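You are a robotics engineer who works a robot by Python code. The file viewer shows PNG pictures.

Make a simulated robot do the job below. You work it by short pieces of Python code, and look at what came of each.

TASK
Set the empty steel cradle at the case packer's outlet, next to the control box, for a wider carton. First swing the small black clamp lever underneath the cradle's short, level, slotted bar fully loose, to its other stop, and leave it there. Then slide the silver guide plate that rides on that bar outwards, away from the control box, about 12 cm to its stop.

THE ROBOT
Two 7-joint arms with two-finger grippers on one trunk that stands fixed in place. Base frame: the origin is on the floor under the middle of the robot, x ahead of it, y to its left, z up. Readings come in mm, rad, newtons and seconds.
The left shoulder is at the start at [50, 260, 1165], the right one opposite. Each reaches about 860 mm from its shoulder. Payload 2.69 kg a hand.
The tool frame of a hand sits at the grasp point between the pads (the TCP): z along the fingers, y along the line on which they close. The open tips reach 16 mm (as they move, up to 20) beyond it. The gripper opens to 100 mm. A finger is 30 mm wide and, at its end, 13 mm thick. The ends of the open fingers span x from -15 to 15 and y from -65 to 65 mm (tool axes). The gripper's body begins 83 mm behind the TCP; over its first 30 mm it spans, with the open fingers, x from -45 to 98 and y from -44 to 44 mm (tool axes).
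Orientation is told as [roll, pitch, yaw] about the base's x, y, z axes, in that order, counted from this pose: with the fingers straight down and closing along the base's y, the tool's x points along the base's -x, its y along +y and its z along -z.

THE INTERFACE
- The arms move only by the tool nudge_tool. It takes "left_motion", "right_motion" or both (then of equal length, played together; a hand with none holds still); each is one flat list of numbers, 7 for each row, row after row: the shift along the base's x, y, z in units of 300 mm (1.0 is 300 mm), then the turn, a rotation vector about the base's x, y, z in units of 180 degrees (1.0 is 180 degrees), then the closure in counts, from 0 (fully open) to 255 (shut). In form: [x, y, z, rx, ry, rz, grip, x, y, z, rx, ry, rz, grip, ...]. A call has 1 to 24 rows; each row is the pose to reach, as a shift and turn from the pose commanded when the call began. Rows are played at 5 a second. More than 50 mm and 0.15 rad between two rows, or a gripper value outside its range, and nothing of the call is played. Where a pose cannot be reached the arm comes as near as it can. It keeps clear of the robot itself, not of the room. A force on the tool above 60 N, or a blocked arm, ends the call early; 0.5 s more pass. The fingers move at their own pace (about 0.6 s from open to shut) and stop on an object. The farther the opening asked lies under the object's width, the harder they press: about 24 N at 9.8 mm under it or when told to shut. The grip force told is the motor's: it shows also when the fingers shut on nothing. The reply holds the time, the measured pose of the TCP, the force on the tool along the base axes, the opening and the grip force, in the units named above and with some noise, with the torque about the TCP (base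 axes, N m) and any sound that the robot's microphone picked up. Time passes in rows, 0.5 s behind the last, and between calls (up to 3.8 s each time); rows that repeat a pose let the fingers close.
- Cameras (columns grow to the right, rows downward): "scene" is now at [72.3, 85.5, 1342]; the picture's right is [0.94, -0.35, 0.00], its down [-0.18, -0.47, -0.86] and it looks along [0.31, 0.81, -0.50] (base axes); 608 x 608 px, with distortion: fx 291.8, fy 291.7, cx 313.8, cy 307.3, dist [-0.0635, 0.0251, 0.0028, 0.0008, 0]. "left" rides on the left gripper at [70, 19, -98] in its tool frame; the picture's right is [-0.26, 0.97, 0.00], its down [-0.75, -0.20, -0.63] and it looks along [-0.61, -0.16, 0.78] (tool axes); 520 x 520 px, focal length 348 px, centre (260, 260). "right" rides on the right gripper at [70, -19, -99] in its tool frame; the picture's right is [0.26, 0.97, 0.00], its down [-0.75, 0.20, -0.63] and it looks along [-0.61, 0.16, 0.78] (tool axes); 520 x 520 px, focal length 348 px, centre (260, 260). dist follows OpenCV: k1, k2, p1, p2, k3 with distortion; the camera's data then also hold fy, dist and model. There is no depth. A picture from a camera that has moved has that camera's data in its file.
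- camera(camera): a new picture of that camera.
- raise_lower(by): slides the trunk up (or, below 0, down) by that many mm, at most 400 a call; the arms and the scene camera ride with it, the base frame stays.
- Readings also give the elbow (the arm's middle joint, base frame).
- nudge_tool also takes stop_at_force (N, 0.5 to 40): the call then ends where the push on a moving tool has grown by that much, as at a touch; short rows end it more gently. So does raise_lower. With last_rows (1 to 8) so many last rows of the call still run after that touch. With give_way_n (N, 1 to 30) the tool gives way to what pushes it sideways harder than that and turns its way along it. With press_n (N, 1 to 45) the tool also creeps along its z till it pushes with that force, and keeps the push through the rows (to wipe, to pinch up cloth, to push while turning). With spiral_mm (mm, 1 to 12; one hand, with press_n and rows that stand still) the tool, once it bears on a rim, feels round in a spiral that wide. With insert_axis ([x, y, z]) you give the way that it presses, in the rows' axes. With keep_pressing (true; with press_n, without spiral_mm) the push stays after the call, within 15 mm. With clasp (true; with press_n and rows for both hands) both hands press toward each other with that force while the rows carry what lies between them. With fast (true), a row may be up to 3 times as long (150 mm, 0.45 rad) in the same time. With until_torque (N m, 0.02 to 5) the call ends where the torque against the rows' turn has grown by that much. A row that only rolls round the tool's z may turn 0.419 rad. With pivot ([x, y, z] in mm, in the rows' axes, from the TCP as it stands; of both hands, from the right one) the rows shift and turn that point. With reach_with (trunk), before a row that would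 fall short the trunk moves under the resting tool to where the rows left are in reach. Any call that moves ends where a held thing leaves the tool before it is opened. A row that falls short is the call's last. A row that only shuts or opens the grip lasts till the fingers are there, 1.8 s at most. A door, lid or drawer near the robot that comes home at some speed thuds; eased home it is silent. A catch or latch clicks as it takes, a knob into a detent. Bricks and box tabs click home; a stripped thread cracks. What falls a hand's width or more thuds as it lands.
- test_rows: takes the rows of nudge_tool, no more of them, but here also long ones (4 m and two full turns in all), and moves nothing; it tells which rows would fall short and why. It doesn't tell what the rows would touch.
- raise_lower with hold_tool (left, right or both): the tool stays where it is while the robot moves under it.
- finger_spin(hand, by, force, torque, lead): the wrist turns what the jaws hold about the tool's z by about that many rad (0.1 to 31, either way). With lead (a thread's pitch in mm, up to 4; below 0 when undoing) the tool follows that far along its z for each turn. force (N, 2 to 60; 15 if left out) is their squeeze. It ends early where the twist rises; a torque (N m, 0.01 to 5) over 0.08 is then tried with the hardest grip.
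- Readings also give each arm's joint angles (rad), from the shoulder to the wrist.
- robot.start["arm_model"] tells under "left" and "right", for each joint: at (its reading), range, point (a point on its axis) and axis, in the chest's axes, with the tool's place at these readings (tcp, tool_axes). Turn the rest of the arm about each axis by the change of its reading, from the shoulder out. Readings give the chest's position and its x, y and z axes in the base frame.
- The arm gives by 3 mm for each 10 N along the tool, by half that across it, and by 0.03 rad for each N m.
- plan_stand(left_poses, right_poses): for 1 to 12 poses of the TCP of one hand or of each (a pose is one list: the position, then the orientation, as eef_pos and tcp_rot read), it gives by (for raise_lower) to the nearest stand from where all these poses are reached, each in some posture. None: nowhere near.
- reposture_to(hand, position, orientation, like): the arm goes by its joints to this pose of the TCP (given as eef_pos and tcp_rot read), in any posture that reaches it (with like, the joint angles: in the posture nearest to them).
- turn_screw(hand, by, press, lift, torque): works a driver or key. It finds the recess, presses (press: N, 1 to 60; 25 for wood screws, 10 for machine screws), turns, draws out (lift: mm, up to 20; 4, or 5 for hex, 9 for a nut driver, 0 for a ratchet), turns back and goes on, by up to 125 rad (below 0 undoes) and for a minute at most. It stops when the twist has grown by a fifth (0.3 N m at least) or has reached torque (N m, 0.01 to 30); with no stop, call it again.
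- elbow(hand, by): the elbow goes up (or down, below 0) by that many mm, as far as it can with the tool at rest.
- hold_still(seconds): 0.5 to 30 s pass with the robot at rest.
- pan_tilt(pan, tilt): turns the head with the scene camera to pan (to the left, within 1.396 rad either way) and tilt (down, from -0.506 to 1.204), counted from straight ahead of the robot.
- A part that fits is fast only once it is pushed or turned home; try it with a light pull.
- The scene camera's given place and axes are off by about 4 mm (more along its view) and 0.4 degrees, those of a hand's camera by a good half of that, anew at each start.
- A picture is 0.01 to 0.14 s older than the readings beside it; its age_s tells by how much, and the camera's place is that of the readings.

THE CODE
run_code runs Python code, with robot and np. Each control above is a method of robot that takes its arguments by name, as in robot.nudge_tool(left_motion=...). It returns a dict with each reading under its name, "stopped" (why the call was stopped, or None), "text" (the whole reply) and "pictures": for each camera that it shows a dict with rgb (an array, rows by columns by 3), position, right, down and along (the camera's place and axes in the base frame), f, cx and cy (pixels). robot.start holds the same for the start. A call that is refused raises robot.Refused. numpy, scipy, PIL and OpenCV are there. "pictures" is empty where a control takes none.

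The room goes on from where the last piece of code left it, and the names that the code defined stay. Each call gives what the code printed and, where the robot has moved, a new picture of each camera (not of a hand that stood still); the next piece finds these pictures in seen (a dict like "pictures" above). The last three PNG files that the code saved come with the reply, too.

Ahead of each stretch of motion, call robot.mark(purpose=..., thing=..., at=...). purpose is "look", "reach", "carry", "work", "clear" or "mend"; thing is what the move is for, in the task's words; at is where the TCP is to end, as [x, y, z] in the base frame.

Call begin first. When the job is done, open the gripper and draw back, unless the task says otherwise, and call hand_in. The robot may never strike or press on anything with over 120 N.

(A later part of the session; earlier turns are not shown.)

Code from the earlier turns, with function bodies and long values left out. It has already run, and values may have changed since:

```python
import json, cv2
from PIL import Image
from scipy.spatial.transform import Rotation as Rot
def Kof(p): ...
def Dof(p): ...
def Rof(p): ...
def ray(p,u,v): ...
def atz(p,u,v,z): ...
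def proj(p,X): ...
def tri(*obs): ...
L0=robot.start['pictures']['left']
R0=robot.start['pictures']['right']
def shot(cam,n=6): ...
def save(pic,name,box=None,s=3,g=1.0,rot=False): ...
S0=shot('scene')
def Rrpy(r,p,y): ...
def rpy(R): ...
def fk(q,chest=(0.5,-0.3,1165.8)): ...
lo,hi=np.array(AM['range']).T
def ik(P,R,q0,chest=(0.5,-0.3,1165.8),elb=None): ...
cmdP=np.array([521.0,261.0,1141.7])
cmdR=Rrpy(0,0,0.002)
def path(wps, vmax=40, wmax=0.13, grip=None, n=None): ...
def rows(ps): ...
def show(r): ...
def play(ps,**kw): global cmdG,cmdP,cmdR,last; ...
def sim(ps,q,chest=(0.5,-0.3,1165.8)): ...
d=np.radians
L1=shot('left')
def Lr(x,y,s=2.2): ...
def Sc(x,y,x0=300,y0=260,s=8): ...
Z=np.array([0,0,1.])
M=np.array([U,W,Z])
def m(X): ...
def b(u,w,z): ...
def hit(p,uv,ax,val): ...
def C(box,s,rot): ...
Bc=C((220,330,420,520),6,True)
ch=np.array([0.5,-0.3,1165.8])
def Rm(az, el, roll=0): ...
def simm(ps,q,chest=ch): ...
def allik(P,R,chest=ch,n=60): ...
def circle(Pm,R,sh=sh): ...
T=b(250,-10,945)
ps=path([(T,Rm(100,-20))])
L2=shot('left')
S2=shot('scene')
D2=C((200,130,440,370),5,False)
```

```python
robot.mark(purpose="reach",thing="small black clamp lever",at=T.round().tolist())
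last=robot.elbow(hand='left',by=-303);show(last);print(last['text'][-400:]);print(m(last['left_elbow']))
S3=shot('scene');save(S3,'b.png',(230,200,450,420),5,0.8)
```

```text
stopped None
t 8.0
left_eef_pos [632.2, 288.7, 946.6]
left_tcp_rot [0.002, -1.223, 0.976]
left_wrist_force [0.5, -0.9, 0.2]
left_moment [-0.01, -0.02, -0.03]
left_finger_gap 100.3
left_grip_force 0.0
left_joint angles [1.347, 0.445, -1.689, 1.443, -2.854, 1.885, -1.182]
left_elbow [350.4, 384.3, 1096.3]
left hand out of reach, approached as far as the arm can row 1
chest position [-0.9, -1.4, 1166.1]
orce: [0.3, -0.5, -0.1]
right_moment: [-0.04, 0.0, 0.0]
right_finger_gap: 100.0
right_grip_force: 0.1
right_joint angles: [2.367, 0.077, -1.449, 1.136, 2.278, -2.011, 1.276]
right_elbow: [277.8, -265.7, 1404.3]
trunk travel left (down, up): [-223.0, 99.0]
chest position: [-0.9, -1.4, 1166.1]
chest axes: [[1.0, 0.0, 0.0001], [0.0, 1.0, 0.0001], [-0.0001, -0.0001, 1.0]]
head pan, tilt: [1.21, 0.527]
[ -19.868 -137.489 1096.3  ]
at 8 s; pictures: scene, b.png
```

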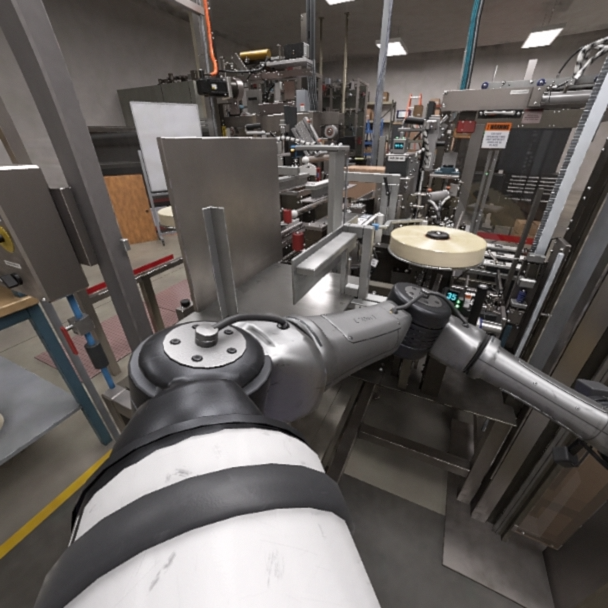

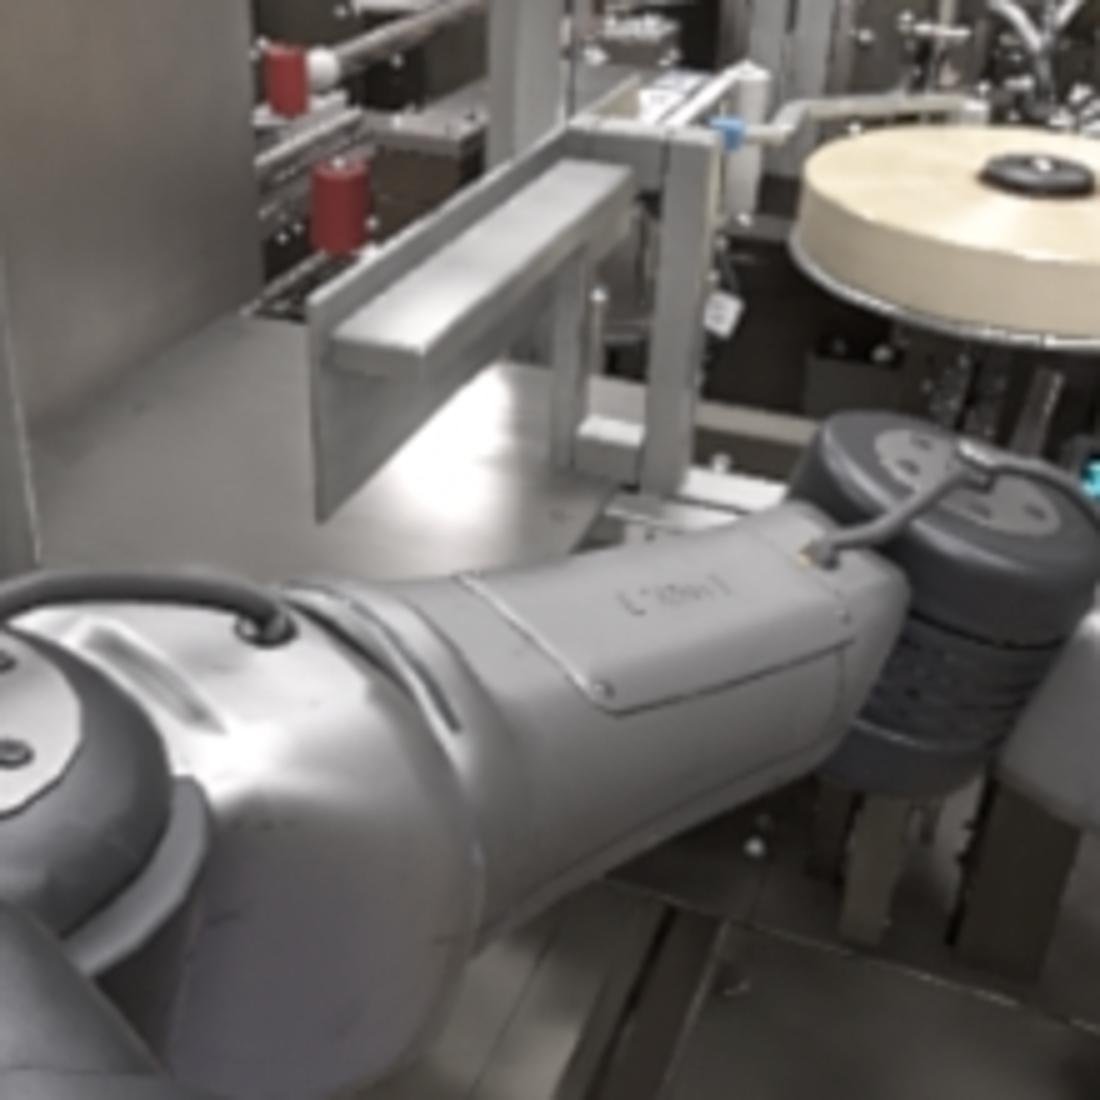

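```python
qc=np.array(last['left_joint angles']);ch=np.array(last['chest position'])
boxes={'floor':([-450,-330,1018],[-152,165,1028]),'bar':([-275,0,1008],[3,62,1028]),'plate':([-200,-200,1110],[-158,130,1192]),'upr':([-200,15,1026],[-130,60,1192]),'beam':([-330,-330,955],[-271,70,1020])}
def bd(p,bx): return np.linalg.norm(np.maximum(0,np.maximum(np.array(bx[0])-p,p-np.array(bx[1]))))
def clear(q,chest):
    P,R,pts=fk(q,chest);S=[]
    for f in np.linspace(0,1,10):
        S+=[('ua',pts[1]+f*(pts[3]-pts[1]),55),('fa',pts[3]+f*(pts[5]-pts[3]),45),('hd',pts[5]+f*100*R[:,2],48)]
    S+=[('el',pts[3],72),('cam',P+R@[75,19,-100],35),('f',P+R@[0,55,0],18),('f',P+R@[0,-55,0],18)]
    return min((round(bd(m(p),bx)-r),n,k) for n,p,r in S for k,bx in boxes.items())
def jl(q1,q2,pr=True):
    P1=fk(q1,ch)[0];P2=fk(q2,ch)[0];dm=0;zm=1e9
    for f in np.linspace(0,1,11):
        q=q1+f*(q2-q1);P,R,pts=fk(q,ch);t=np.clip((P-P1)@(P2-P1)/np.sum((P2-P1)**2),0,1);dd=np.linalg.norm(P-P1-t*(P2-P1));dm=max(dm,dd);zm=min(zm,P[2])
        if pr: print('  ',m(P).round(),'elb',m(pts[3]).round(),'wr',m(pts[5]).round(),round(dd),clear(q,ch))
    return dm,min(P1[2],P2[2])-zm
for Pm,az,el in [((-80,-90,930),118,30),((-20,-80,910),118,20),((0,-60,900),115,15)]:
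    q2,e=ik(b(*Pm),Rm(az,el,180),np.array([0.1,-0.07,0.5,1.6,-2.2,-1.2,-1.2]),ch,b(-60,-400,850));print('target',q2.round(2),e)
    print(jl(qc,q2))
```

```text
target [-0.22 -0.32  0.37  1.87 -2.45 -0.99 -1.14] 0.5079025127356851
   [250. -13. 947.] elb [ -21. -141. 1096.] wr [ 284. -203. 1018.] 0 (47, 'ua', 'plate')
   [337. -97. 891.] elb [  -8. -162. 1051.] wr [ 298. -253. 1018.] 134 (54, 'ua', 'floor')
   [ 410. -195.  876.] elb [  -1. -188. 1007.] wr [ 303. -288. 1025.] 252 (41, 'ua', 'floor')
   [ 460. -276.  907.] elb [  -1. -221.  965.] wr [ 301. -305. 1032.] 339 (30, 'ua', 'floor')
   [ 485. -314.  969.] elb [  -7. -258.  928.] wr [ 292. -305. 1035.] 383 (23, 'ua', 'floor')
   [ 479. -297. 1034.] elb [ -18. -300.  896.] wr [ 274. -292. 1028.] 375 (24, 'ua', 'floor')
   [ 437. -233. 1076.] elb [ -33. -345.  871.] wr [ 247. -270. 1007.] 316 (31, 'ua', 'floor')
   [ 353. -148. 1077.] elb [ -52. -393.  853.] wr [ 208. -247.  971.] 214 (44, 'ua', 'floor')
   [ 231.  -79. 1039.] elb [ -73. -443.  845.] wr [ 154. -231.  925.] 111 (61, 'ua', 'floor')
   [ 80. -54. 980.] elb [ -95. -493.  845.] wr [  86. -230.  874.] 42 (49, 'f', 'bar')
   [-80. -90. 930.] elb [-116. -542.  854.] wr [   4. -246.  827.] 0 (73, 'f', 'floor')
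(np.float64(382.84131115892194), np.float64(53.71070379365733))
target [-0.15 -0.15  0.07  1.8  -2.06 -1.19 -1.49] 0.41943544061730936
   [250. -13. 947.] elb [ -21. -141. 1096.] wr [ 284. -203. 1018.] 0 (47, 'ua', 'plate')
   [329. -92. 878.] elb [ -12. -158. 1053.] wr [ 293. -245. 1010.] 132 (53, 'ua', 'floor')
   [ 397. -191.  850.] elb [  -9. -181. 1011.] wr [ 297. -277. 1007.] 250 (40, 'ua', 'floor')
   [ 447. -281.  869.] elb [ -12. -209.  971.] wr [ 295. -296. 1006.] 341 (27, 'ua', 'floor')
   [ 475. -333.  926.] elb [ -19. -241.  934.] wr [ 287. -303. 1003.] 392 (18, 'ua', 'floor')
   [ 477. -331.  996.] elb [ -32. -277.  902.] wr [ 274. -299.  995.] 393 (14, 'ua', 'floor')
   [ 446. -277. 1050.] elb [ -48. -316.  876.] wr [ 254. -288.  979.] 345 (17, 'ua', 'floor')
   [ 378. -193. 1065.] elb [ -67. -359.  856.] wr [ 225. -272.  954.] 251 (27, 'ua', 'floor')
   [ 272. -113. 1037.] elb [ -90. -403.  843.] wr [ 186. -258.  920.] 136 (41, 'ua', 'floor')
   [133. -68. 977.] elb [-113. -448.  838.] wr [ 134. -249.  880.] 53 (59, 'ua', 'floor')
   [-20. -80. 910.] elb [-137. -494.  841.] wr [  71. -250.  840.] 0 (75, 'ua', 'floor')
(np.float64(393.44760363980856), np.float64(60.2101675442575))
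target [-0.1  -0.14  0.06  1.77 -1.96 -1.14 -1.55] 0.35969685748383146
   [250. -13. 947.] elb [ -21. -141. 1096.] wr [ 284. -203. 1018.] 0 (47, 'ua', 'plate')
   [328. -90. 879.] elb [ -12. -158. 1054.] wr [ 294. -243. 1011.] 129 (54, 'ua', 'floor')
   [ 395. -188.  851.] elb [  -9. -180. 1013.] wr [ 298. -273. 1010.] 247 (41, 'ua', 'floor')
   [ 445. -277.  870.] elb [ -11. -206.  975.] wr [ 296. -292. 1010.] 338 (28, 'ua', 'floor')
   [ 475. -330.  926.] elb [ -17. -237.  939.] wr [ 290. -298. 1008.] 389 (19, 'ua', 'floor')
   [ 480. -329.  996.] elb [ -28. -271.  907.] wr [ 278. -294. 1000.] 394 (15, 'ua', 'floor')
   [ 453. -275. 1051.] elb [ -43. -309.  880.] wr [ 259. -282.  985.] 348 (17, 'ua', 'floor')
   [ 389. -190. 1068.] elb [ -61. -349.  860.] wr [ 231. -266.  961.] 255 (25, 'ua', 'floor')
   [ 287. -106. 1039.] elb [ -82. -392.  846.] wr [ 194. -250.  928.] 135 (38, 'ua', 'floor')
   [152. -55. 975.] elb [-104. -436.  839.] wr [ 145. -240.  888.] 52 (54, 'ua', 'floor')
   [  0. -60. 900.] elb [-128. -480.  839.] wr [  84. -239.  847.] 0 (70, 'ua', 'floor')
(np.float64(393.57453391615724), np.float64(49.378814036606855))
at 8 s; pictures: none, as the robot has not moved
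```

```python
def simm(ps,q,chest=None,every=1):
    q=np.array(q);chest=ch if chest is None else chest
    for i,(P,R,g) in enumerate(ps):
        q,e=ik(P,R,q,chest);pts=fk(q,chest)[2]
        if i%every==0 or i==len(ps)-1: print(m(P).round(),'q',q.round(2),'elb',m(pts[3]).round(),'wr',m(pts[5]).round(),round(e,1),clear(q,chest))
    return q
def swing(q,P,R,zt):
    for i in range(60):
        pts=fk(q,ch)[2]
        if pts[3][2]<zt: break
        ax=pts[5]-pts[1];ax/=np.linalg.norm(ax);e=pts[1]+Rot.from_rotvec(-ax*0.09).apply(pts[3]-pts[1])
        q,er=ik(P,R,q,ch,e)
        if i%3==0: print('   sw',q.round(2),m(fk(q,ch)[2][3]).round(),round(er,1),clear(q,ch))
    return q
def byw(wr,R): return (b(*wr)+205*R[:,2],R)
keep=(cmdP,cmdR)
A1=byw((290,-175,1000),Rm(18,-32,0));print(A1[0])
ps1=path([A1]);q1=simm(ps1,qc,every=2);q2=swing(q1,*A1,905)
cmdP,cmdR=A1
ps2=path([byw((180,-190,880),Rm(20,25,0)),(b(-70,-90,930),Rm(115,38,-100))]);print(len(ps2));q3=simm(ps2,q2)
print(M@ps2[-1][1])
cmdP,cmdR=keep
```

```text
[703.499  65.854 891.367]
[256. -13. 944.] q [ 1.35  0.45 -1.7   1.45 -2.86  1.85 -1.19] elb [ -22. -140. 1095.] wr [ 282. -204. 1015.] 0.0 (47, 'ua', 'plate')
[284. -29. 936.] q [ 1.38  0.45 -1.76  1.51 -2.86  1.71 -1.23] elb [ -23. -138. 1103.] wr [ 274. -219. 1012.] 0.0 (45, 'ua', 'plate')
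[318. -47. 927.] q [ 1.42  0.46 -1.83  1.56 -2.86  1.51 -1.28] elb [ -24. -136. 1114.] wr [ 265. -227. 1010.] 0.0 (44, 'ua', 'plate')
[353. -66. 918.] q [ 1.46  0.46 -1.9   1.57 -2.86  1.29 -1.33] elb [ -23. -134. 1126.] wr [ 261. -225. 1008.] 0.0 (44, 'ua', 'plate')
[387. -84. 909.] q [ 1.49  0.46 -1.94  1.54 -2.86  1.03 -1.41] elb [ -21. -134. 1133.] wr [ 262. -215. 1006.] 0.0 (46, 'ua', 'plate')
[ 421. -103.  900.] q [ 1.5   0.43 -1.96  1.46 -2.84  0.75 -1.52] elb [ -14. -137. 1136.] wr [ 271. -198. 1003.] 0.0 (51, 'ua', 'plate')
[ 450. -118.  893.] q [ 1.52  0.38 -2.02  1.35 -2.76  0.49 -1.62] elb [   1. -144. 1142.] wr [ 286. -179. 1001.] 0.0 (61, 'ua', 'plate')
[ 455. -121.  891.] q [ 1.53  0.37 -2.04  1.32 -2.74  0.43 -1.64] elb [   5. -146. 1144.] wr [ 290. -175. 1000.] 0.0 (65, 'ua', 'plate')
   sw [ 1.48  0.39 -1.95  1.32 -2.7   0.45 -1.76] [  -1. -144. 1130.] 0.0 (60, 'ua', 'plate')
   sw [ 1.31  0.43 -1.67  1.32 -2.63  0.53 -2.07] [ -18. -145. 1085.] 0.0 (50, 'ua', 'plate')
   sw [ 1.14  0.42 -1.39  1.32 -2.62  0.61 -2.33] [ -28. -157. 1040.] 0.0 (43, 'ua', 'floor')
   sw [ 0.98  0.37 -1.12  1.32 -2.63  0.69 -2.56] [ -31. -179.  997.] 0.0 (27, 'ua', 'floor')
   sw [ 0.84  0.29 -0.86  1.32 -2.68  0.77 -2.78] [ -26. -210.  960.] 0.0 (19, 'ua', 'floor')
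   sw [ 0.72  0.17 -0.63  1.32 -2.74  0.83 -2.99] [ -15. -247.  932.] 0.0 (20, 'ua', 'floor')
   sw [ 0.72  0.16 -0.61  1.32 -2.75  0.84 -3.  ] [ -14. -249.  930.] 0.1 (20, 'ua', 'floor')
   sw [ 0.72  0.16 -0.61  1.32 -2.75  0.84 -3.  ] [ -14. -249.  930.] 0.1 (20, 'ua', 'floor')
   sw [ 0.72  0.16 -0.61  1.32 -2.75  0.84 -3.  ] [ -14. -249.  930.] 0.1 (20, 'ua', 'floor')
   sw [ 0.72  0.16 -0.61  1.32 -2.75  0.84 -3.  ] [ -14. -249.  930.] 0.1 (20, 'ua', 'floor')
   sw [ 0.72  0.16 -0.61  1.32 -2.75  0.84 -3.  ] [ -14. -249.  930.] 0.1 (20, 'ua', 'floor')
   sw [ 0.72  0.16 -0.61  1.32 -2.75  0.84 -3.  ] [ -14. -249.  930.] 0.1 (20, 'ua', 'floor')
   sw [ 0.72  0.16 -0.61  1.32 -2.75  0.84 -3.  ] [ -14. -249.  930.] 0.1 (20, 'ua', 'floor')
   sw [ 0.72  0.16 -0.61  1.32 -2.75  0.84 -3.  ] [ -14. -249.  930.] 0.1 (20, 'ua', 'floor')
   sw [ 0.72  0.16 -0.61  1.32 -2.75  0.84 -3.  ] [ -14. -249.  930.] 0.1 (20, 'ua', 'floor')
   sw [ 0.72  0.16 -0.61  1.32 -2.75  0.84 -3.  ] [ -14. -249.  930.] 0.1 (20, 'ua', 'floor')
   sw [ 0.72  0.16 -0.61  1.32 -2.75  0.84 -3.  ] [ -14. -249.  930.] 0.1 (20, 'ua', 'floor')
   sw [ 0.72  0.16 -0.61  1.32 -2.75  0.84 -3.  ] [ -14. -249.  930.] 0.1 (20, 'ua', 'floor')
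   sw [ 0.72  0.16 -0.61  1.32 -2.75  0.84 -3.  ] [ -14. -249.  930.] 0.1 (20, 'ua', 'floor')
   sw [ 0.72  0.16 -0.61  1.32 -2.75  0.84 -3.  ] [ -14. -249.  930.] 0.1 (20, 'ua', 'floor')
22
[ 451. -121.  895.] q [ 0.69  0.17 -0.61  1.35 -2.76  0.8  -3.  ] elb [ -22. -251.  925.] wr [ 282. -177.  996.] 0.0 (16, 'ua', 'floor')
[ 443. -122.  901.] q [ 0.64  0.19 -0.59  1.41 -2.79  0.73 -2.99] elb [ -37. -255.  914.] wr [ 266. -180.  987.] 0.0 (9, 'ua', 'floor')
[ 430. -123.  910.] q [ 0.56  0.22 -0.55  1.48 -2.83  0.6  -2.98] elb [ -57. -264.  900.] wr [ 245. -185.  972.] 0.0 (0, 'ua', 'floor')
[ 417. -123.  920.] q [ 0.48  0.22 -0.51  1.53 -2.86  0.46 -3.  ] elb [ -74. -277.  887.] wr [ 226. -188.  957.] 0.2 (-6, 'ua', 'floor')
[ 405. -124.  929.] q [ 0.43  0.25 -0.5   1.55 -2.86  0.31 -3.  ] elb [ -91. -281.  881.] wr [ 210. -187.  941.] 3.1 (-13, 'ua', 'floor')
[ 392. -125.  939.] q [ 0.39  0.27 -0.49  1.56 -2.86  0.15 -3.  ] elb [-104. -285.  876.] wr [ 197. -186.  926.] 5.6 (-17, 'ua', 'floor')
[ 379. -125.  948.] q [ 0.36  0.28 -0.48  1.55 -2.86 -0.02 -3.  ] elb [-114. -289.  873.] wr [ 187. -184.  910.] 7.9 (-19, 'ua', 'floor')
[ 366. -126.  958.] q [ 0.33  0.28 -0.47  1.53 -2.86 -0.18 -3.  ] elb [-120. -293.  870.] wr [ 180. -182.  895.] 9.8 (-18, 'ua', 'floor')
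[ 352. -126.  966.] q [ 0.31  0.28 -0.46  1.5  -2.86 -0.35 -3.  ] elb [-124. -297.  868.] wr [ 175. -180.  880.] 11.2 (-17, 'ua', 'floor')
[ 317. -123.  963.] q [ 0.22  0.25 -0.38  1.52 -2.86 -0.47 -3.  ] elb [-137. -324.  856.] wr [ 154. -189.  859.] 9.0 (-4, 'ua', 'floor')
[ 282. -120.  960.] q [ 0.13  0.2  -0.3   1.54 -2.86 -0.59 -3.  ] elb [-147. -351.  847.] wr [ 136. -200.  840.] 4.2 (11, 'ua', 'floor')
[ 247. -117.  957.] q [ 0.07  0.17 -0.25  1.56 -2.84 -0.7  -3.  ] elb [-155. -372.  842.] wr [ 120. -209.  825.] 0.0 (23, 'ua', 'floor')
[ 211. -114.  954.] q [ 0.01  0.15 -0.21  1.56 -2.8  -0.82 -2.97] elb [-164. -388.  840.] wr [ 104. -215.  812.] 0.0 (30, 'ua', 'floor')
[ 176. -111.  951.] q [-0.03  0.13 -0.17  1.57 -2.76 -0.92 -2.94] elb [-172. -402.  838.] wr [  90. -221.  801.] 0.0 (37, 'ua', 'floor')
[ 141. -108.  948.] q [-0.08  0.11 -0.13  1.58 -2.71 -1.01 -2.89] elb [-178. -416.  837.] wr [  77. -225.  793.] 0.0 (43, 'ua', 'floor')
[ 106. -105.  945.] q [-0.12  0.09 -0.09  1.6  -2.66 -1.09 -2.85] elb [-182. -429.  837.] wr [  64. -230.  788.] 0.0 (48, 'ua', 'floor')
[  71. -102.  942.] q [-0.15  0.07 -0.05  1.62 -2.6  -1.15 -2.8 ] elb [-186. -441.  838.] wr [  52. -233.  785.] 0.0 (54, 'ua', 'floor')
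[ 36. -99. 939.] q [-0.18  0.05 -0.01  1.65 -2.53 -1.2  -2.75] elb [-190. -454.  838.] wr [  39. -235.  786.] 0.0 (60, 'ua', 'floor')
[  0. -96. 936.] q [-0.21  0.03  0.04  1.69 -2.46 -1.23 -2.7 ] elb [-192. -466.  840.] wr [  26. -237.  789.] 0.0 (65, 'ua', 'floor')
[-35. -93. 933.] q [-0.24  0.    0.09  1.73 -2.38 -1.24 -2.65] elb [-195. -477.  841.] wr [  13. -237.  795.] 0.0 (69, 'ua', 'floor')
[-58. -91. 931.] q [-0.26 -0.01  0.12  1.77 -2.32 -1.24 -2.63] elb [-196. -485.  842.] wr [   3. -237.  801.] 0.0 (72, 'ua', 'floor')
[-70. -90. 930.] q [-0.27 -0.02  0.14  1.78 -2.29 -1.24 -2.61] elb [-196. -488.  843.] wr [  -2. -236.  804.] 0.0 (73, 'ua', 'floor')
[[ 0.938 -0.099 -0.333]
 [ 0.319  0.623  0.714]
 [ 0.137 -0.776  0.616]]
at 8 s; pictures: none, as the robot has not moved
```

```python
print('side plate near edge',hit(S3,(158,138),0,-425),hit(S3,(165,138),0,-425),'angle',[hit(S3,(225,208),1,w) for w in(-200,-250,-300)])
print('frame bit',hit(S3,(103,396),2,1010),hit(S3,(125,385),2,1010))
for P_,nm in((S0,'a.png'),(S2,'b.png')):
    im=cv2.resize((255*(P_['rgb'][330:450,240:360]/255.)**0.6).astype(np.uint8),None,fx=7,fy=7,interpolation=cv2.INTER_CUBIC)
    for w in range(-200,-360,-20):
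        x,y=(proj(P_,b(-166,w,1026))[0]-[240,330]+.5)*7;cv2.circle(im,(int(x),int(y)),2,(255,0,0),-1);cv2.putText(im,str(w),(int(x)+20,int(y)),0,0.4,(255,255,0))
    Image.fromarray(im).save(nm)
PRE=(b(-150,-50,905),Rm(125,20,0))
qT,e=ik(*PRE,np.array([0.1,-0.1,0.5,1.6,1.0,1.1,-1.2]),ch,b(-90,-450,850));print(qT,e,m(fk(qT,ch)[2][3]),fk(qT,ch)[2][3])
def cost(qv):
    c=0
    for qa,qb in((qc,qv),(qv,qT)):
        P1=fk(qa,ch)[0];P2=fk(qb,ch)[0];Pp=P1
        for f in np.linspace(0.125,1,8):
            q=qa+f*(qb-qa);P,R,pts=fk(q,ch);t=np.clip((P-P1)@(P2-P1)/np.sum((P2-P1)**2),0,1)
            c+=max(0,np.linalg.norm(P-P1-t*(P2-P1))-170)**2*0.2+max(0,min(P1[2],P2[2])-P[2]-30)**2*0.2+np.linalg.norm(P-Pp);Pp=P
            e=m(pts[3]);s=m(pts[1]);pm=m(P)
            cl=min(bd(s+g*(e-s),boxes['floor']) for g in np.linspace(.3,1,6))-55
            c+=max(0,35-cl)**2+max(0,P[0]-760)**2*0.2+max(0,200-P[0])**2*0.2+max(0,110-bd(pm,boxes['bar']))**2*0.2+max(0,pm[1]-30)**2*0.2
        c+=100*np.abs(qb-qa).max()
    return c
from scipy.optimize import minimize
res=[]
for s in [(qc+qT)/2,[0.5,-0.2,-0.2,1.5,-2,0.5,-1.2],[0.9,0,-0.8,1.5,-1.5,0.4,-1.2],[0.8,0,-0.3,1.7,-2.5,0.8,-1.2]]:
    r=minimize(cost,np.array(s,float),method='L-BFGS-B',bounds=list(zip(lo+.1,hi-.1)),options=dict(maxiter=25));res.append((r.fun,r.x));print(r.fun,r.x)
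qv=min(res,key=lambda x:x[0])[1];print(jl(qc,qv));print(jl(qv,qT))
```

```text
side plate near edge [-425.  -182.4 1349.2] [-425.  -169.2 1349.2] angle [array([-300.7, -200. , 1256.6]), array([-259. , -250. , 1268.9]), array([-217.3, -300. , 1281.2])]
frame bit [-425.8 -393.4 1010. ] [-415.2 -363.7 1010. ]
[-0.136 -0.313  0.558  1.871  0.927  0.854 -1.271] 0.23288102789528106 [-104.477 -521.092  849.484] [ 23.064 167.134 849.484]
1408.8425038183395 [ 0.244 -0.301  1.014  0.884 -1.587  1.907 -1.409]
1263.7219031765858 [ 0.867  0.051  0.308  0.135 -1.112  1.289 -1.191]
1290.715631310945 [ 0.916  0.073  0.094  0.135 -1.07   1.073 -1.266]
1755.478703150697 [ 0.241 -0.301  0.722  1.663 -1.635  1.907 -1.236]
   [250. -13. 947.] elb [ -21. -141. 1096.] wr [ 284. -203. 1018.] 0 (47, 'ua', 'plate')
   [266. -14. 929.] elb [ -11. -148. 1084.] wr [ 307. -173. 1051.] 8 (55, 'ua', 'plate')
   [283. -24. 909.] elb [  -2. -156. 1072.] wr [ 318. -137. 1076.] 13 (63, 'ua', 'floor')
   [304. -42. 891.] elb [   5. -165. 1060.] wr [ 317.  -97. 1089.] 19 (61, 'ua', 'floor')
   [327. -64. 881.] elb [  11. -173. 1048.] wr [ 307.  -56. 1085.] 30 (58, 'ua', 'floor')
   [351. -85. 879.] elb [  16. -182. 1035.] wr [ 290.  -19. 1064.] 44 (55, 'ua', 'floor')
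   [372. -98. 884.] elb [  20. -192. 1022.] wr [ 269.   10. 1025.] 56 (53, 'ua', 'floor')
   [389. -99. 892.] elb [  22. -202. 1009.] wr [246.  24. 972.] 62 (49, 'ua', 'floor')
   [397. -88. 894.] elb [  24. -213.  995.] wr [224.  22. 909.] 57 (46, 'ua', 'floor')
   [395. -69. 883.] elb [  25. -225.  982.] wr [206.  -1. 842.] 37 (44, 'ua', 'floor')
   [384. -49. 854.] elb [  24. -238.  968.] wr [194. -42. 778.] 0 (41, 'ua', 'floor')
(np.float64(62.41219450673413), np.float64(0.0))
   [384. -49. 854.] elb [  24. -238.  968.] wr [194. -42. 778.] 0 (41, 'ua', 'floor')
   [365. -23. 872.] elb [  17. -261.  942.] wr [190. -53. 769.] 31 (36, 'ua', 'floor')
   [331.  -1. 887.] elb [   8. -285.  918.] wr [181. -64. 763.] 56 (33, 'ua', 'floor')
   [284.  17. 898.] elb [  -2. -312.  898.] wr [167. -77. 760.] 75 (32, 'ua', 'floor')
   [228.  29. 905.] elb [ -15. -340.  880.] wr [147. -91. 759.] 86 (35, 'ua', 'floor')
   [164.  33. 906.] elb [ -28. -369.  866.] wr [ 124. -107.  762.] 88 (40, 'ua', 'floor')
   [ 97.  30. 905.] elb [ -43. -399.  855.] wr [  96. -123.  768.] 83 (48, 'ua', 'floor')
   [ 29.  18. 902.] elb [ -58. -429.  848.] wr [  64. -142.  778.] 69 (57, 'ua', 'floor')
   [-36.   0. 899.] elb [ -74. -460.  845.] wr [  31. -162.  793.] 50 (67, 'ua', 'floor')
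   [-96. -23. 900.] elb [ -89. -491.  845.] wr [  -4. -184.  811.] 27 (76, 'ua', 'floor')
   [-150.  -50.  905.] elb [-104. -521.  849.] wr [ -39. -208.  835.] 0 (73, 'f', 'beam')
(np.float64(88.49491454295745), np.float64(0.0))
at 8 s; pictures: a.png, b.png
```

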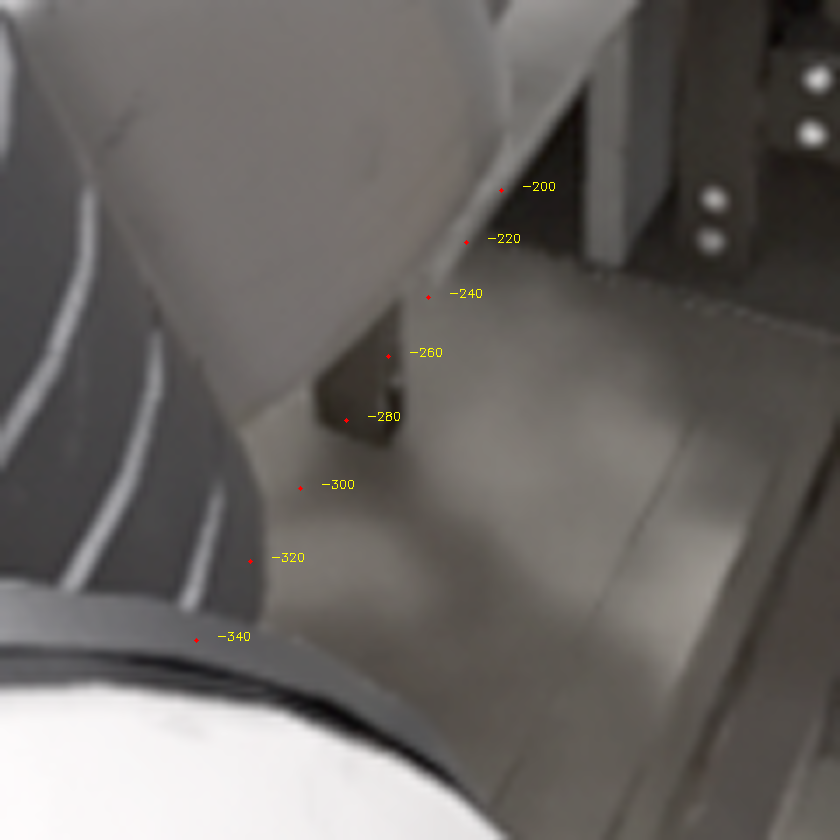

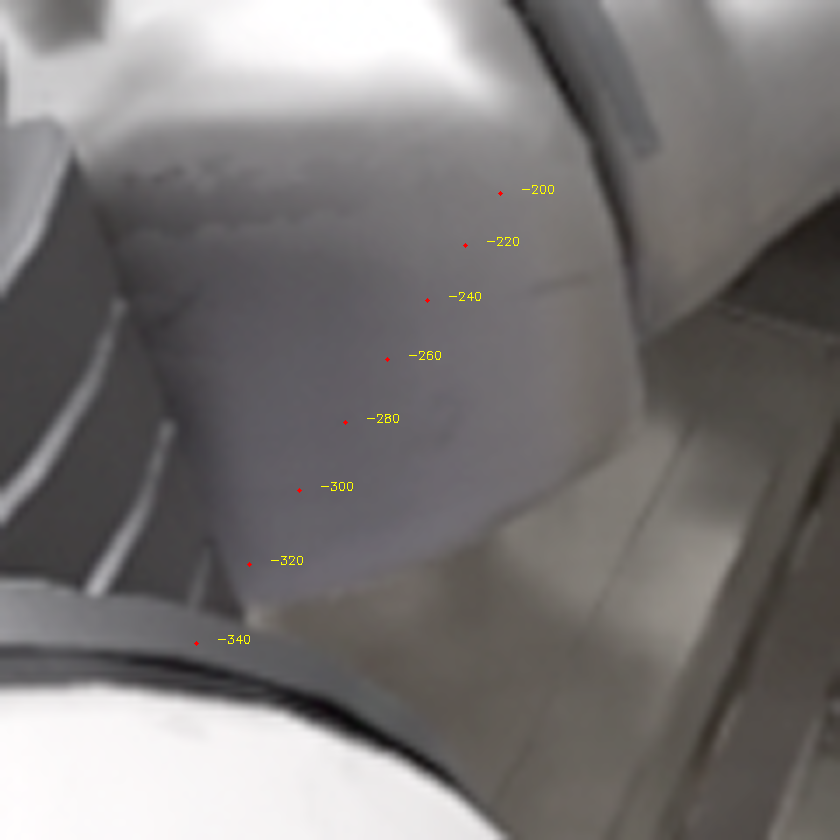

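```python
X,e=tri((S0,280+1015/5,200+436/5),(L2,*Lr(345,665)));print('handle top',m(X),e)
X,e=tri((S0,280+888/5,200+531/5),(L2,*Lr(268,829)));print('led',m(X),e)
X,e=tri((S0,280+1030/5,200+222/5),(L2,*Lr(447,650)));print('reel R',m(X),e)
boxes['floor']=([-450,-245,1018],[-160,165,1028]);boxes['beam']=([-330,-245,955],[-271,70,1020])
print(jl(qc,qT))
```

```text
handle top [ 128.024  241.035 1015.079] [2.1, 2.1]
led [ 80.389 240.309 947.154] [1.0, 1.0]
reel R [ 138.593  460.987 1065.865] [1.7, 1.7]
   [250. -13. 947.] elb [ -21. -141. 1096.] wr [ 284. -203. 1018.] 0 (47, 'ua', 'plate')
   [ 285. -131.  861.] elb [  -8. -161. 1054.] wr [ 299. -249. 1028.] 150 (62, 'ua', 'plate')
   [ 310. -276.  838.] elb [  -0. -186. 1012.] wr [ 305. -279. 1043.] 291 (63, 'ua', 'floor')
   [ 322. -404.  888.] elb [   1. -216.  972.] wr [ 302. -288. 1057.] 402 (65, 'ua', 'floor')
   [ 320. -470.  993.] elb [  -3. -250.  936.] wr [ 290. -279. 1063.] 465 (73, 'ua', 'floor')
   [ 302. -452. 1108.] elb [ -12. -289.  904.] wr [ 269. -257. 1056.] 470 (85, 'ua', 'floor')
   [ 262. -360. 1185.] elb [ -25. -331.  878.] wr [ 236. -227. 1032.] 421 (101, 'ua', 'floor')
   [ 195. -232. 1194.] elb [ -43. -377.  859.] wr [ 189. -199.  992.] 331 (120, 'ua', 'floor')
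   [ 100. -116. 1132.] elb [ -62. -424.  847.] wr [ 128. -183.  940.] 219 (77, 'cam', 'bar')
   [ -19.  -50. 1023.] elb [ -83. -472.  844.] wr [  50. -184.  884.] 104 (17, 'f', 'bar')
   [-150.  -50.  905.] elb [-104. -521.  849.] wr [ -39. -208.  835.] 0 (73, 'f', 'beam')
(np.float64(470.47591922568745), np.float64(67.1816278927397))
at 8 s; pictures: none, as the robot has not moved
```

```python
bl=lo+.1;bl[3]=0.6;res=[]
for s in [[0.7,0,0.2,0.6,-1.1,1.2,-1.2],[0.8,0,-0.3,0.6,-1.1,0.8,-1.2]]:
    r=minimize(cost,np.array(s,float),method='L-BFGS-B',bounds=list(zip(bl,hi-.1)),options=dict(maxiter=30));res.append((r.fun,r.x));print(r.fun,r.x)
qv=min(res,key=lambda x:x[0])[1];print(jl(qc,qv));print(jl(qv,qT));print(fk(qv,ch)[0],rpy(fk(qv,ch)[1]))
```

```text
1122.4740230892758 [ 0.29   0.183  0.809  0.6   -0.749  1.907 -1.214]
1122.4740249918373 [ 0.29   0.183  0.809  0.6   -0.749  1.907 -1.214]
   [250. -13. 947.] elb [ -21. -141. 1096.] wr [ 284. -203. 1018.] 0 (47, 'ua', 'plate')
   [249. -35. 907.] elb [ -19. -150. 1068.] wr [ 299. -182. 1041.] 41 (51, 'ua', 'plate')
   [250. -68. 872.] elb [ -19. -160. 1041.] wr [ 301. -149. 1054.] 85 (57, 'ua', 'floor')
   [ 254. -106.  850.] elb [ -23. -172. 1015.] wr [ 289. -106. 1052.] 126 (48, 'ua', 'floor')
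   [ 259. -140.  843.] elb [ -30. -185.  988.] wr [ 262.  -60. 1032.] 157 (41, 'ua', 'floor')
   [ 261. -159.  851.] elb [ -39. -201.  963.] wr [222. -17. 993.] 170 (36, 'ua', 'floor')
   [ 254. -157.  866.] elb [ -52. -218.  939.] wr [169.  15. 938.] 160 (34, 'ua', 'floor')
   [ 231. -134.  877.] elb [ -67. -237.  916.] wr [106.  29. 870.] 128 (35, 'ua', 'floor')
   [184. -95. 877.] elb [ -84. -259.  895.] wr [ 35.  21. 795.] 82 (42, 'ua', 'floor')
   [108. -56. 858.] elb [-104. -284.  877.] wr [-39. -11. 722.] 34 (53, 'ua', 'floor')
   [  6. -33. 820.] elb [-125. -311.  862.] wr [-111.  -66.  655.] 0 (69, 'ua', 'floor')
(np.float64(169.7387703068516), np.float64(0.0))
   [  6. -33. 820.] elb [-125. -311.  862.] wr [-111.  -66.  655.] 0 (69, 'ua', 'floor')
   [ -7. -23. 838.] elb [-122. -331.  854.] wr [-103.  -73.  664.] 15 (83, 'ua', 'floor')
   [-24. -17. 856.] elb [-120. -351.  848.] wr [-94. -83. 675.] 26 (95, 'ua', 'floor')
   [-44. -15. 873.] elb [-117. -372.  844.] wr [-84. -94. 688.] 33 (107, 'ua', 'floor')
   [-66. -15. 887.] elb [-115. -394.  840.] wr [ -75. -107.  703.] 36 (97, 'f', 'bar')
   [-89. -18. 896.] elb [-114. -415.  838.] wr [ -65. -121.  720.] 34 (91, 'f', 'bar')
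   [-110.  -23.  902.] elb [-112. -437.  838.] wr [ -57. -136.  740.] 29 (80, 'f', 'floor')
   [-128.  -29.  904.] elb [-110. -458.  839.] wr [ -50. -153.  761.] 22 (79, 'f', 'floor')
   [-141.  -35.  904.] elb [-108. -479.  841.] wr [ -45. -170.  784.] 14 (82, 'f', 'beam')
   [-148.  -42.  903.] elb [-107. -500.  844.] wr [ -41. -189.  809.] 7 (74, 'f', 'beam')
   [-150.  -50.  905.] elb [-104. -521.  849.] wr [ -39. -208.  835.] 0 (73, 'f', 'beam')
(np.float64(35.825348298633784), np.float64(0.0))
[441.372 441.584 820.372] [ 2.591  0.335 -1.578]
at 8 s; pictures: none, as the robot has not moved
```

```python
def cost2(qv):
    c=cost(qv)
    for qa,qb in((qc,qv),(qv,qT)):
        for f in np.linspace(0.25,1,4):
            wr=m(fk(qa+f*(qb-qa),ch)[2][5]);c+=max(0,750-wr[2])**2*0.3+max(0,wr[1]-10)**2*0.3
    return c
res=[]
for s in [[0.7,0,0.2,0.6,-1.1,1.2,-1.2],[0.5,0,0.8,0.7,-0.8,1.7,-1.2]]:
    r=minimize(cost2,np.array(s,float),method='L-BFGS-B',bounds=list(zip(bl,hi-.15)),options=dict(maxiter=30));res.append((r.fun,r.x));print(r.fun,r.x)
qv=min(res,key=lambda x:x[0])[1];print(jl(qc,qv));print(jl(qv,qT));print(fk(qv,ch)[0],rpy(fk(qv,ch)[1]))
```

```text
1416.6365057247574 [ 0.548  0.07   0.215  0.6   -0.971  1.034 -1.194]
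1690.4126712960542 [ 0.605 -0.013  0.808  0.617 -0.855  1.555 -1.194]
   [250. -13. 947.] elb [ -21. -141. 1096.] wr [ 284. -203. 1018.] 0 (47, 'ua', 'plate')
   [270. -34. 907.] elb [ -14. -150. 1074.] wr [ 302. -190. 1036.] 19 (54, 'ua', 'plate')
   [292. -65. 872.] elb [  -8. -160. 1053.] wr [ 312. -170. 1047.] 49 (62, 'ua', 'plate')
   [ 317. -102.  849.] elb [  -5. -172. 1032.] wr [ 314. -144. 1049.] 86 (63, 'ua', 'floor')
   [ 344. -137.  840.] elb [  -4. -184. 1011.] wr [ 308. -113. 1040.] 124 (61, 'ua', 'floor')
   [ 369. -161.  844.] elb [  -4. -198.  990.] wr [ 294.  -82. 1018.] 155 (59, 'ua', 'floor')
   [ 390. -167.  857.] elb [  -6. -213.  969.] wr [272. -55. 982.] 171 (60, 'ua', 'floor')
   [ 400. -151.  869.] elb [ -10. -229.  950.] wr [244. -35. 934.] 165 (61, 'ua', 'floor')
   [ 395. -115.  870.] elb [ -16. -247.  931.] wr [210. -27. 877.] 135 (64, 'ua', 'floor')
   [370. -67. 850.] elb [ -24. -266.  912.] wr [171. -32. 813.] 79 (69, 'ua', 'floor')
   [324. -19. 803.] elb [ -33. -287.  896.] wr [130. -54. 747.] 0 (76, 'ua', 'floor')
(np.float64(170.6400606927746), np.float64(0.0))
   [324. -19. 803.] elb [ -33. -287.  896.] wr [130. -54. 747.] 0 (76, 'ua', 'floor')
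   [304.  -8. 836.] elb [ -38. -308.  883.] wr [128. -69. 749.] 30 (86, 'ua', 'floor')
   [271.   2. 863.] elb [ -44. -331.  871.] wr [122. -84. 752.] 54 (96, 'ua', 'floor')
   [229.  11. 885.] elb [ -51. -354.  862.] wr [112. -98. 757.] 71 (106, 'ua', 'floor')
   [179.  16. 901.] elb [ -58. -377.  854.] wr [  98. -112.  763.] 80 (117, 'ua', 'floor')
   [124.  18. 910.] elb [ -65. -401.  848.] wr [  81. -127.  771.] 80 (88, 'f', 'bar')
   [ 67.  14. 914.] elb [ -73. -425.  845.] wr [  61. -141.  780.] 74 (52, 'f', 'bar')
   [  8.   5. 913.] elb [ -81. -449.  843.] wr [  38. -157.  791.] 61 (57, 'f', 'bar')
   [-48.  -9. 911.] elb [ -89. -474.  843.] wr [  14. -172.  803.] 44 (72, 'f', 'bar')
   [-101.  -28.  907.] elb [ -97. -498.  845.] wr [ -13. -189.  818.] 23 (86, 'f', 'floor')
   [-150.  -50.  905.] elb [-104. -521.  849.] wr [ -39. -208.  835.] 0 (73, 'f', 'beam')
(np.float64(80.28725297115693), np.float64(0.0))
[680.193 230.788 802.557] [ 1.877  0.454 -2.021]
at 8 s; pictures: none, as the robot has not moved
```

```python
PRE=(b(-145,-35,900),Rm(125,30,0))
qT,e=ik(*PRE,np.array([0.0,-0.15,0.5,1.6,1.0,1.1,-1.2]),ch,b(-110,-450,845));print(qT,e,fk(qT,ch)[2][3]);print(jl(qv,qT))
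Pv,Rv,_=fk(qv,ch)
robot.mark(purpose="reach",thing="small black clamp lever",at=PRE[0].round().tolist())
last=robot.reposture_to(hand='left',position=Pv.tolist(),orientation=rpy(Rv).tolist(),like=qv.tolist());print(last['text'])
if last['stopped'] is None and np.abs(np.array(last['left_joint angles'])-qv).max()<0.3 and 'leant' not in last['text']:
    last=robot.reposture_to(hand='left',position=PRE[0].tolist(),orientation=rpy(PRE[1]).tolist(),like=qT.tolist());print(last['text'])
    cmdP,cmdR=PRE
    L4=shot('left');S4=shot('scene');save(L4,'a.png',None,2.2,0.7,True)
```

```text
[-0.095 -0.208  0.557  1.688  0.749  1.005 -1.083] 0.1312966283184372 [ 35.087 200.579 840.944]
   [324. -19. 803.] elb [ -33. -287.  896.] wr [130. -54. 747.] 0 (76, 'ua', 'floor')
   [302.  -9. 830.] elb [ -40. -305.  884.] wr [124. -66. 746.] 25 (84, 'ua', 'floor')
   [270.   2. 854.] elb [ -47. -324.  873.] wr [115. -78. 746.] 46 (92, 'ua', 'floor')
   [230.  10. 874.] elb [ -55. -344.  863.] wr [103. -90. 748.] 60 (100, 'ua', 'floor')
   [183.  17. 889.] elb [ -64. -364.  855.] wr [  88. -101.  750.] 69 (109, 'ua', 'floor')
   [130.  19. 899.] elb [ -72. -384.  849.] wr [  70. -113.  754.] 71 (99, 'f', 'bar')
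   [ 75.  18. 904.] elb [ -81. -405.  844.] wr [  51. -125.  760.] 67 (63, 'f', 'bar')
   [ 18.  11. 906.] elb [ -91. -426.  841.] wr [  29. -138.  766.] 57 (63, 'f', 'bar')
   [-38.   0. 906.] elb [-100. -447.  839.] wr [   6. -151.  775.] 42 (73, 'f', 'bar')
   [-93. -15. 903.] elb [-110. -468.  839.] wr [ -18. -165.  785.] 22 (89, 'f', 'bar')
   [-145.  -35.  900.] elb [-119. -489.  841.] wr [ -43. -180.  797.] 0 (80, 'f', 'beam')
(np.float64(70.94977104971458), np.float64(0.0))
Traceback (most recent call last):
  File "code22", line 6, in <module>
    last=robot.reposture_to(hand='left',position=Pv.tolist(),orientation=rpy(Rv).tolist(),like=qv.tolist());print(last['text'])
Refused: it found no way there; nothing moved
at 8 s; pictures: scene
```

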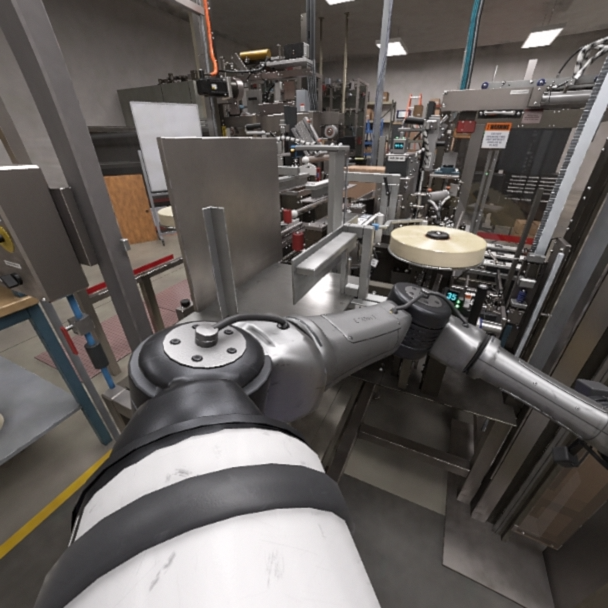

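```python
print(robot.plan_stand(left_poses=[Pv.tolist()+rpy(Rv).tolist()])['text'])
print(robot.plan_stand(left_poses=[PRE[0].tolist()+rpy(PRE[1]).tolist()])['text'])
def jrows(q1,q2,n): return [(*fk(q1+f*(q2-q1),ch)[:2],0) for f in np.linspace(0,1,n+1)[1:]]
print(robot.test_rows(left_motion=rows(jrows(qc,qv,12)+jrows(qv,qT,12)))['text'])
q_=simm(jrows(qc,qv,24)+jrows(qv,qT,24),qc,every=2)
for P_,nm in((L0,'a.png'),(R0,'b.png')):
    im=cv2.resize(P_['rgb'],None,fx=2,fy=2,interpolation=cv2.INTER_CUBIC)
    for P,R,g in jrows(qc,qv,12):
        x,y=proj(P_,P)[0]*2;cv2.circle(im,(int(x),int(y)),4,(255,0,0),-1)
    Image.fromarray(im).save(nm)
```

```text
by: -200.0
by: 0.0
left hand would fall short: row 10, 11, 12, 13, 14, 15, 16, 17, 18, 19, 20, 21, 22, 23, 24 (row 10: joint 3, 5 at its end (1 is at the shoulder); short by 15.0 mm and 2.234 rad; another posture of the arm reaches the last pose; with reach_with the robot looks for a place from which the rows are in reach)
[258. -20. 930.] q [ 1.32  0.43 -1.62  1.41 -2.77  1.85 -1.18] elb [ -17. -144. 1089.] wr [ 292. -198. 1026.] 0.0 (50, 'ua', 'plate')
[275. -41. 897.] q [ 1.27  0.4  -1.48  1.34 -2.59  1.77 -1.17] elb [ -12. -151. 1074.] wr [ 305. -186. 1039.] 0.0 (56, 'ua', 'plate')
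[294. -68. 870.] q [ 1.21  0.37 -1.34  1.27 -2.42  1.69 -1.16] elb [  -8. -158. 1059.] wr [ 313. -168. 1048.] 0.0 (61, 'ua', 'plate')
[315. -99. 850.] q [ 1.15  0.35 -1.2   1.2  -2.25  1.61 -1.16] elb [  -6. -166. 1044.] wr [ 314. -146. 1050.] 0.0 (66, 'ua', 'floor')
[ 337. -129.  840.] q [ 1.09  0.33 -1.06  1.13 -2.08  1.53 -1.16] elb [  -6. -174. 1027.] wr [ 310. -121. 1044.] 0.0 (62, 'ua', 'floor')
[ 359. -153.  841.] q [ 1.02  0.31 -0.92  1.06 -1.91  1.45 -1.17] elb [  -7. -183. 1009.] wr [ 300.  -95. 1029.] 0.0 (58, 'ua', 'floor')
[ 379. -166.  849.] q [ 0.95  0.28 -0.77  0.99 -1.74  1.37 -1.18] elb [ -10. -194.  991.] wr [ 286.  -70. 1004.] 0.0 (55, 'ua', 'floor')
[ 393. -165.  861.] q [ 0.88  0.25 -0.61  0.92 -1.57  1.3  -1.19] elb [ -14. -206.  972.] wr [266. -49. 971.] 0.0 (53, 'ua', 'floor')
[ 400. -149.  870.] q [ 0.8   0.22 -0.45  0.85 -1.41  1.23 -1.2 ] elb [ -18. -221.  954.] wr [241. -34. 930.] 0.0 (54, 'ua', 'floor')
[ 396. -119.  871.] q [ 0.72  0.19 -0.29  0.78 -1.25  1.17 -1.2 ] elb [ -23. -237.  935.] wr [213. -27. 882.] 0.0 (57, 'ua', 'floor')
[378. -79. 857.] q [ 0.65  0.15 -0.12  0.71 -1.1   1.11 -1.21] elb [ -29. -254.  918.] wr [181. -29. 829.] 0.0 (61, 'ua', 'floor')
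[346. -38. 826.] q [ 0.58  0.11  0.05  0.64 -0.95  1.04 -1.21] elb [ -35. -273.  903.] wr [147. -43. 774.] 0.0 (68, 'ua', 'floor')
[316. -15. 814.] q [ 0.52  0.08  0.17  0.65 -0.83  1.02 -1.2 ] elb [ -40. -292.  890.] wr [128. -59. 746.] 0.0 (77, 'ua', 'floor')
[294.  -6. 837.] q [ 0.47  0.04  0.25  0.74 -0.75  1.03 -1.18] elb [ -42. -310.  881.] wr [122. -69. 746.] 0.0 (86, 'ua', 'floor')
[267.   2. 856.] q [ 0.42 -0.01  0.33  0.83 -0.66  1.04 -1.15] elb [ -43. -328.  872.] wr [114. -79. 746.] 0.0 (95, 'ua', 'floor')
[233.  10. 872.] q [ 0.38 -0.05  0.4   0.92 -0.58  1.05 -1.12] elb [ -44. -348.  866.] wr [104. -89. 748.] 0.0 (105, 'ua', 'floor')
[195.  15. 885.] q [ 0.33 -0.1   0.47  1.01 -0.49  1.05 -1.08] elb [ -43. -367.  861.] wr [ 92. -98. 750.] 0.0 (115, 'ua', 'floor')
[153.  19. 895.] q [ 0.3  -0.15  0.54  1.1  -0.4   1.05 -1.03] elb [ -42. -386.  858.] wr [  78. -108.  753.] 0.0 (119, 'f', 'bar')
[108.  19. 901.] q [ 0.26 -0.2   0.61  1.19 -0.32  1.04 -0.98] elb [ -40. -405.  856.] wr [  62. -118.  756.] 0.0 (81, 'f', 'bar')
[ 61.  17. 905.] q [ 0.23 -0.25  0.67  1.28 -0.23  1.03 -0.93] elb [ -37. -424.  855.] wr [  46. -128.  761.] 0.0 (60, 'f', 'bar')
[ 14.  11. 906.] q [ 0.21 -0.29  0.74  1.37 -0.13  1.   -0.87] elb [ -34. -441.  856.] wr [  27. -139.  767.] 0.0 (63, 'f', 'bar')
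[-34.   1. 906.] q [ 0.19 -0.34  0.8   1.46 -0.04  0.97 -0.82] elb [ -30. -457.  859.] wr [   8. -150.  774.] 0.0 (72, 'f', 'bar')
[-80. -11. 904.] q [ 0.17 -0.39  0.86  1.55  0.06  0.92 -0.76] elb [ -25. -472.  862.] wr [ -12. -162.  782.] 0.0 (85, 'f', 'bar')
[-124.  -26.  901.] q [ 0.11 -0.4   0.85  1.64  0.25  0.88 -0.79] elb [ -35. -487.  860.] wr [ -33. -174.  792.] 0.0 (92, 'f', 'bar')
[-145.  -35.  900.] q [ 0.07 -0.4   0.84  1.69  0.36  0.87 -0.81] elb [ -43. -495.  858.] wr [ -43. -180.  797.] 0.0 (80, 'f', 'beam')
at 8 s; pictures: scene, a.png, b.png
```

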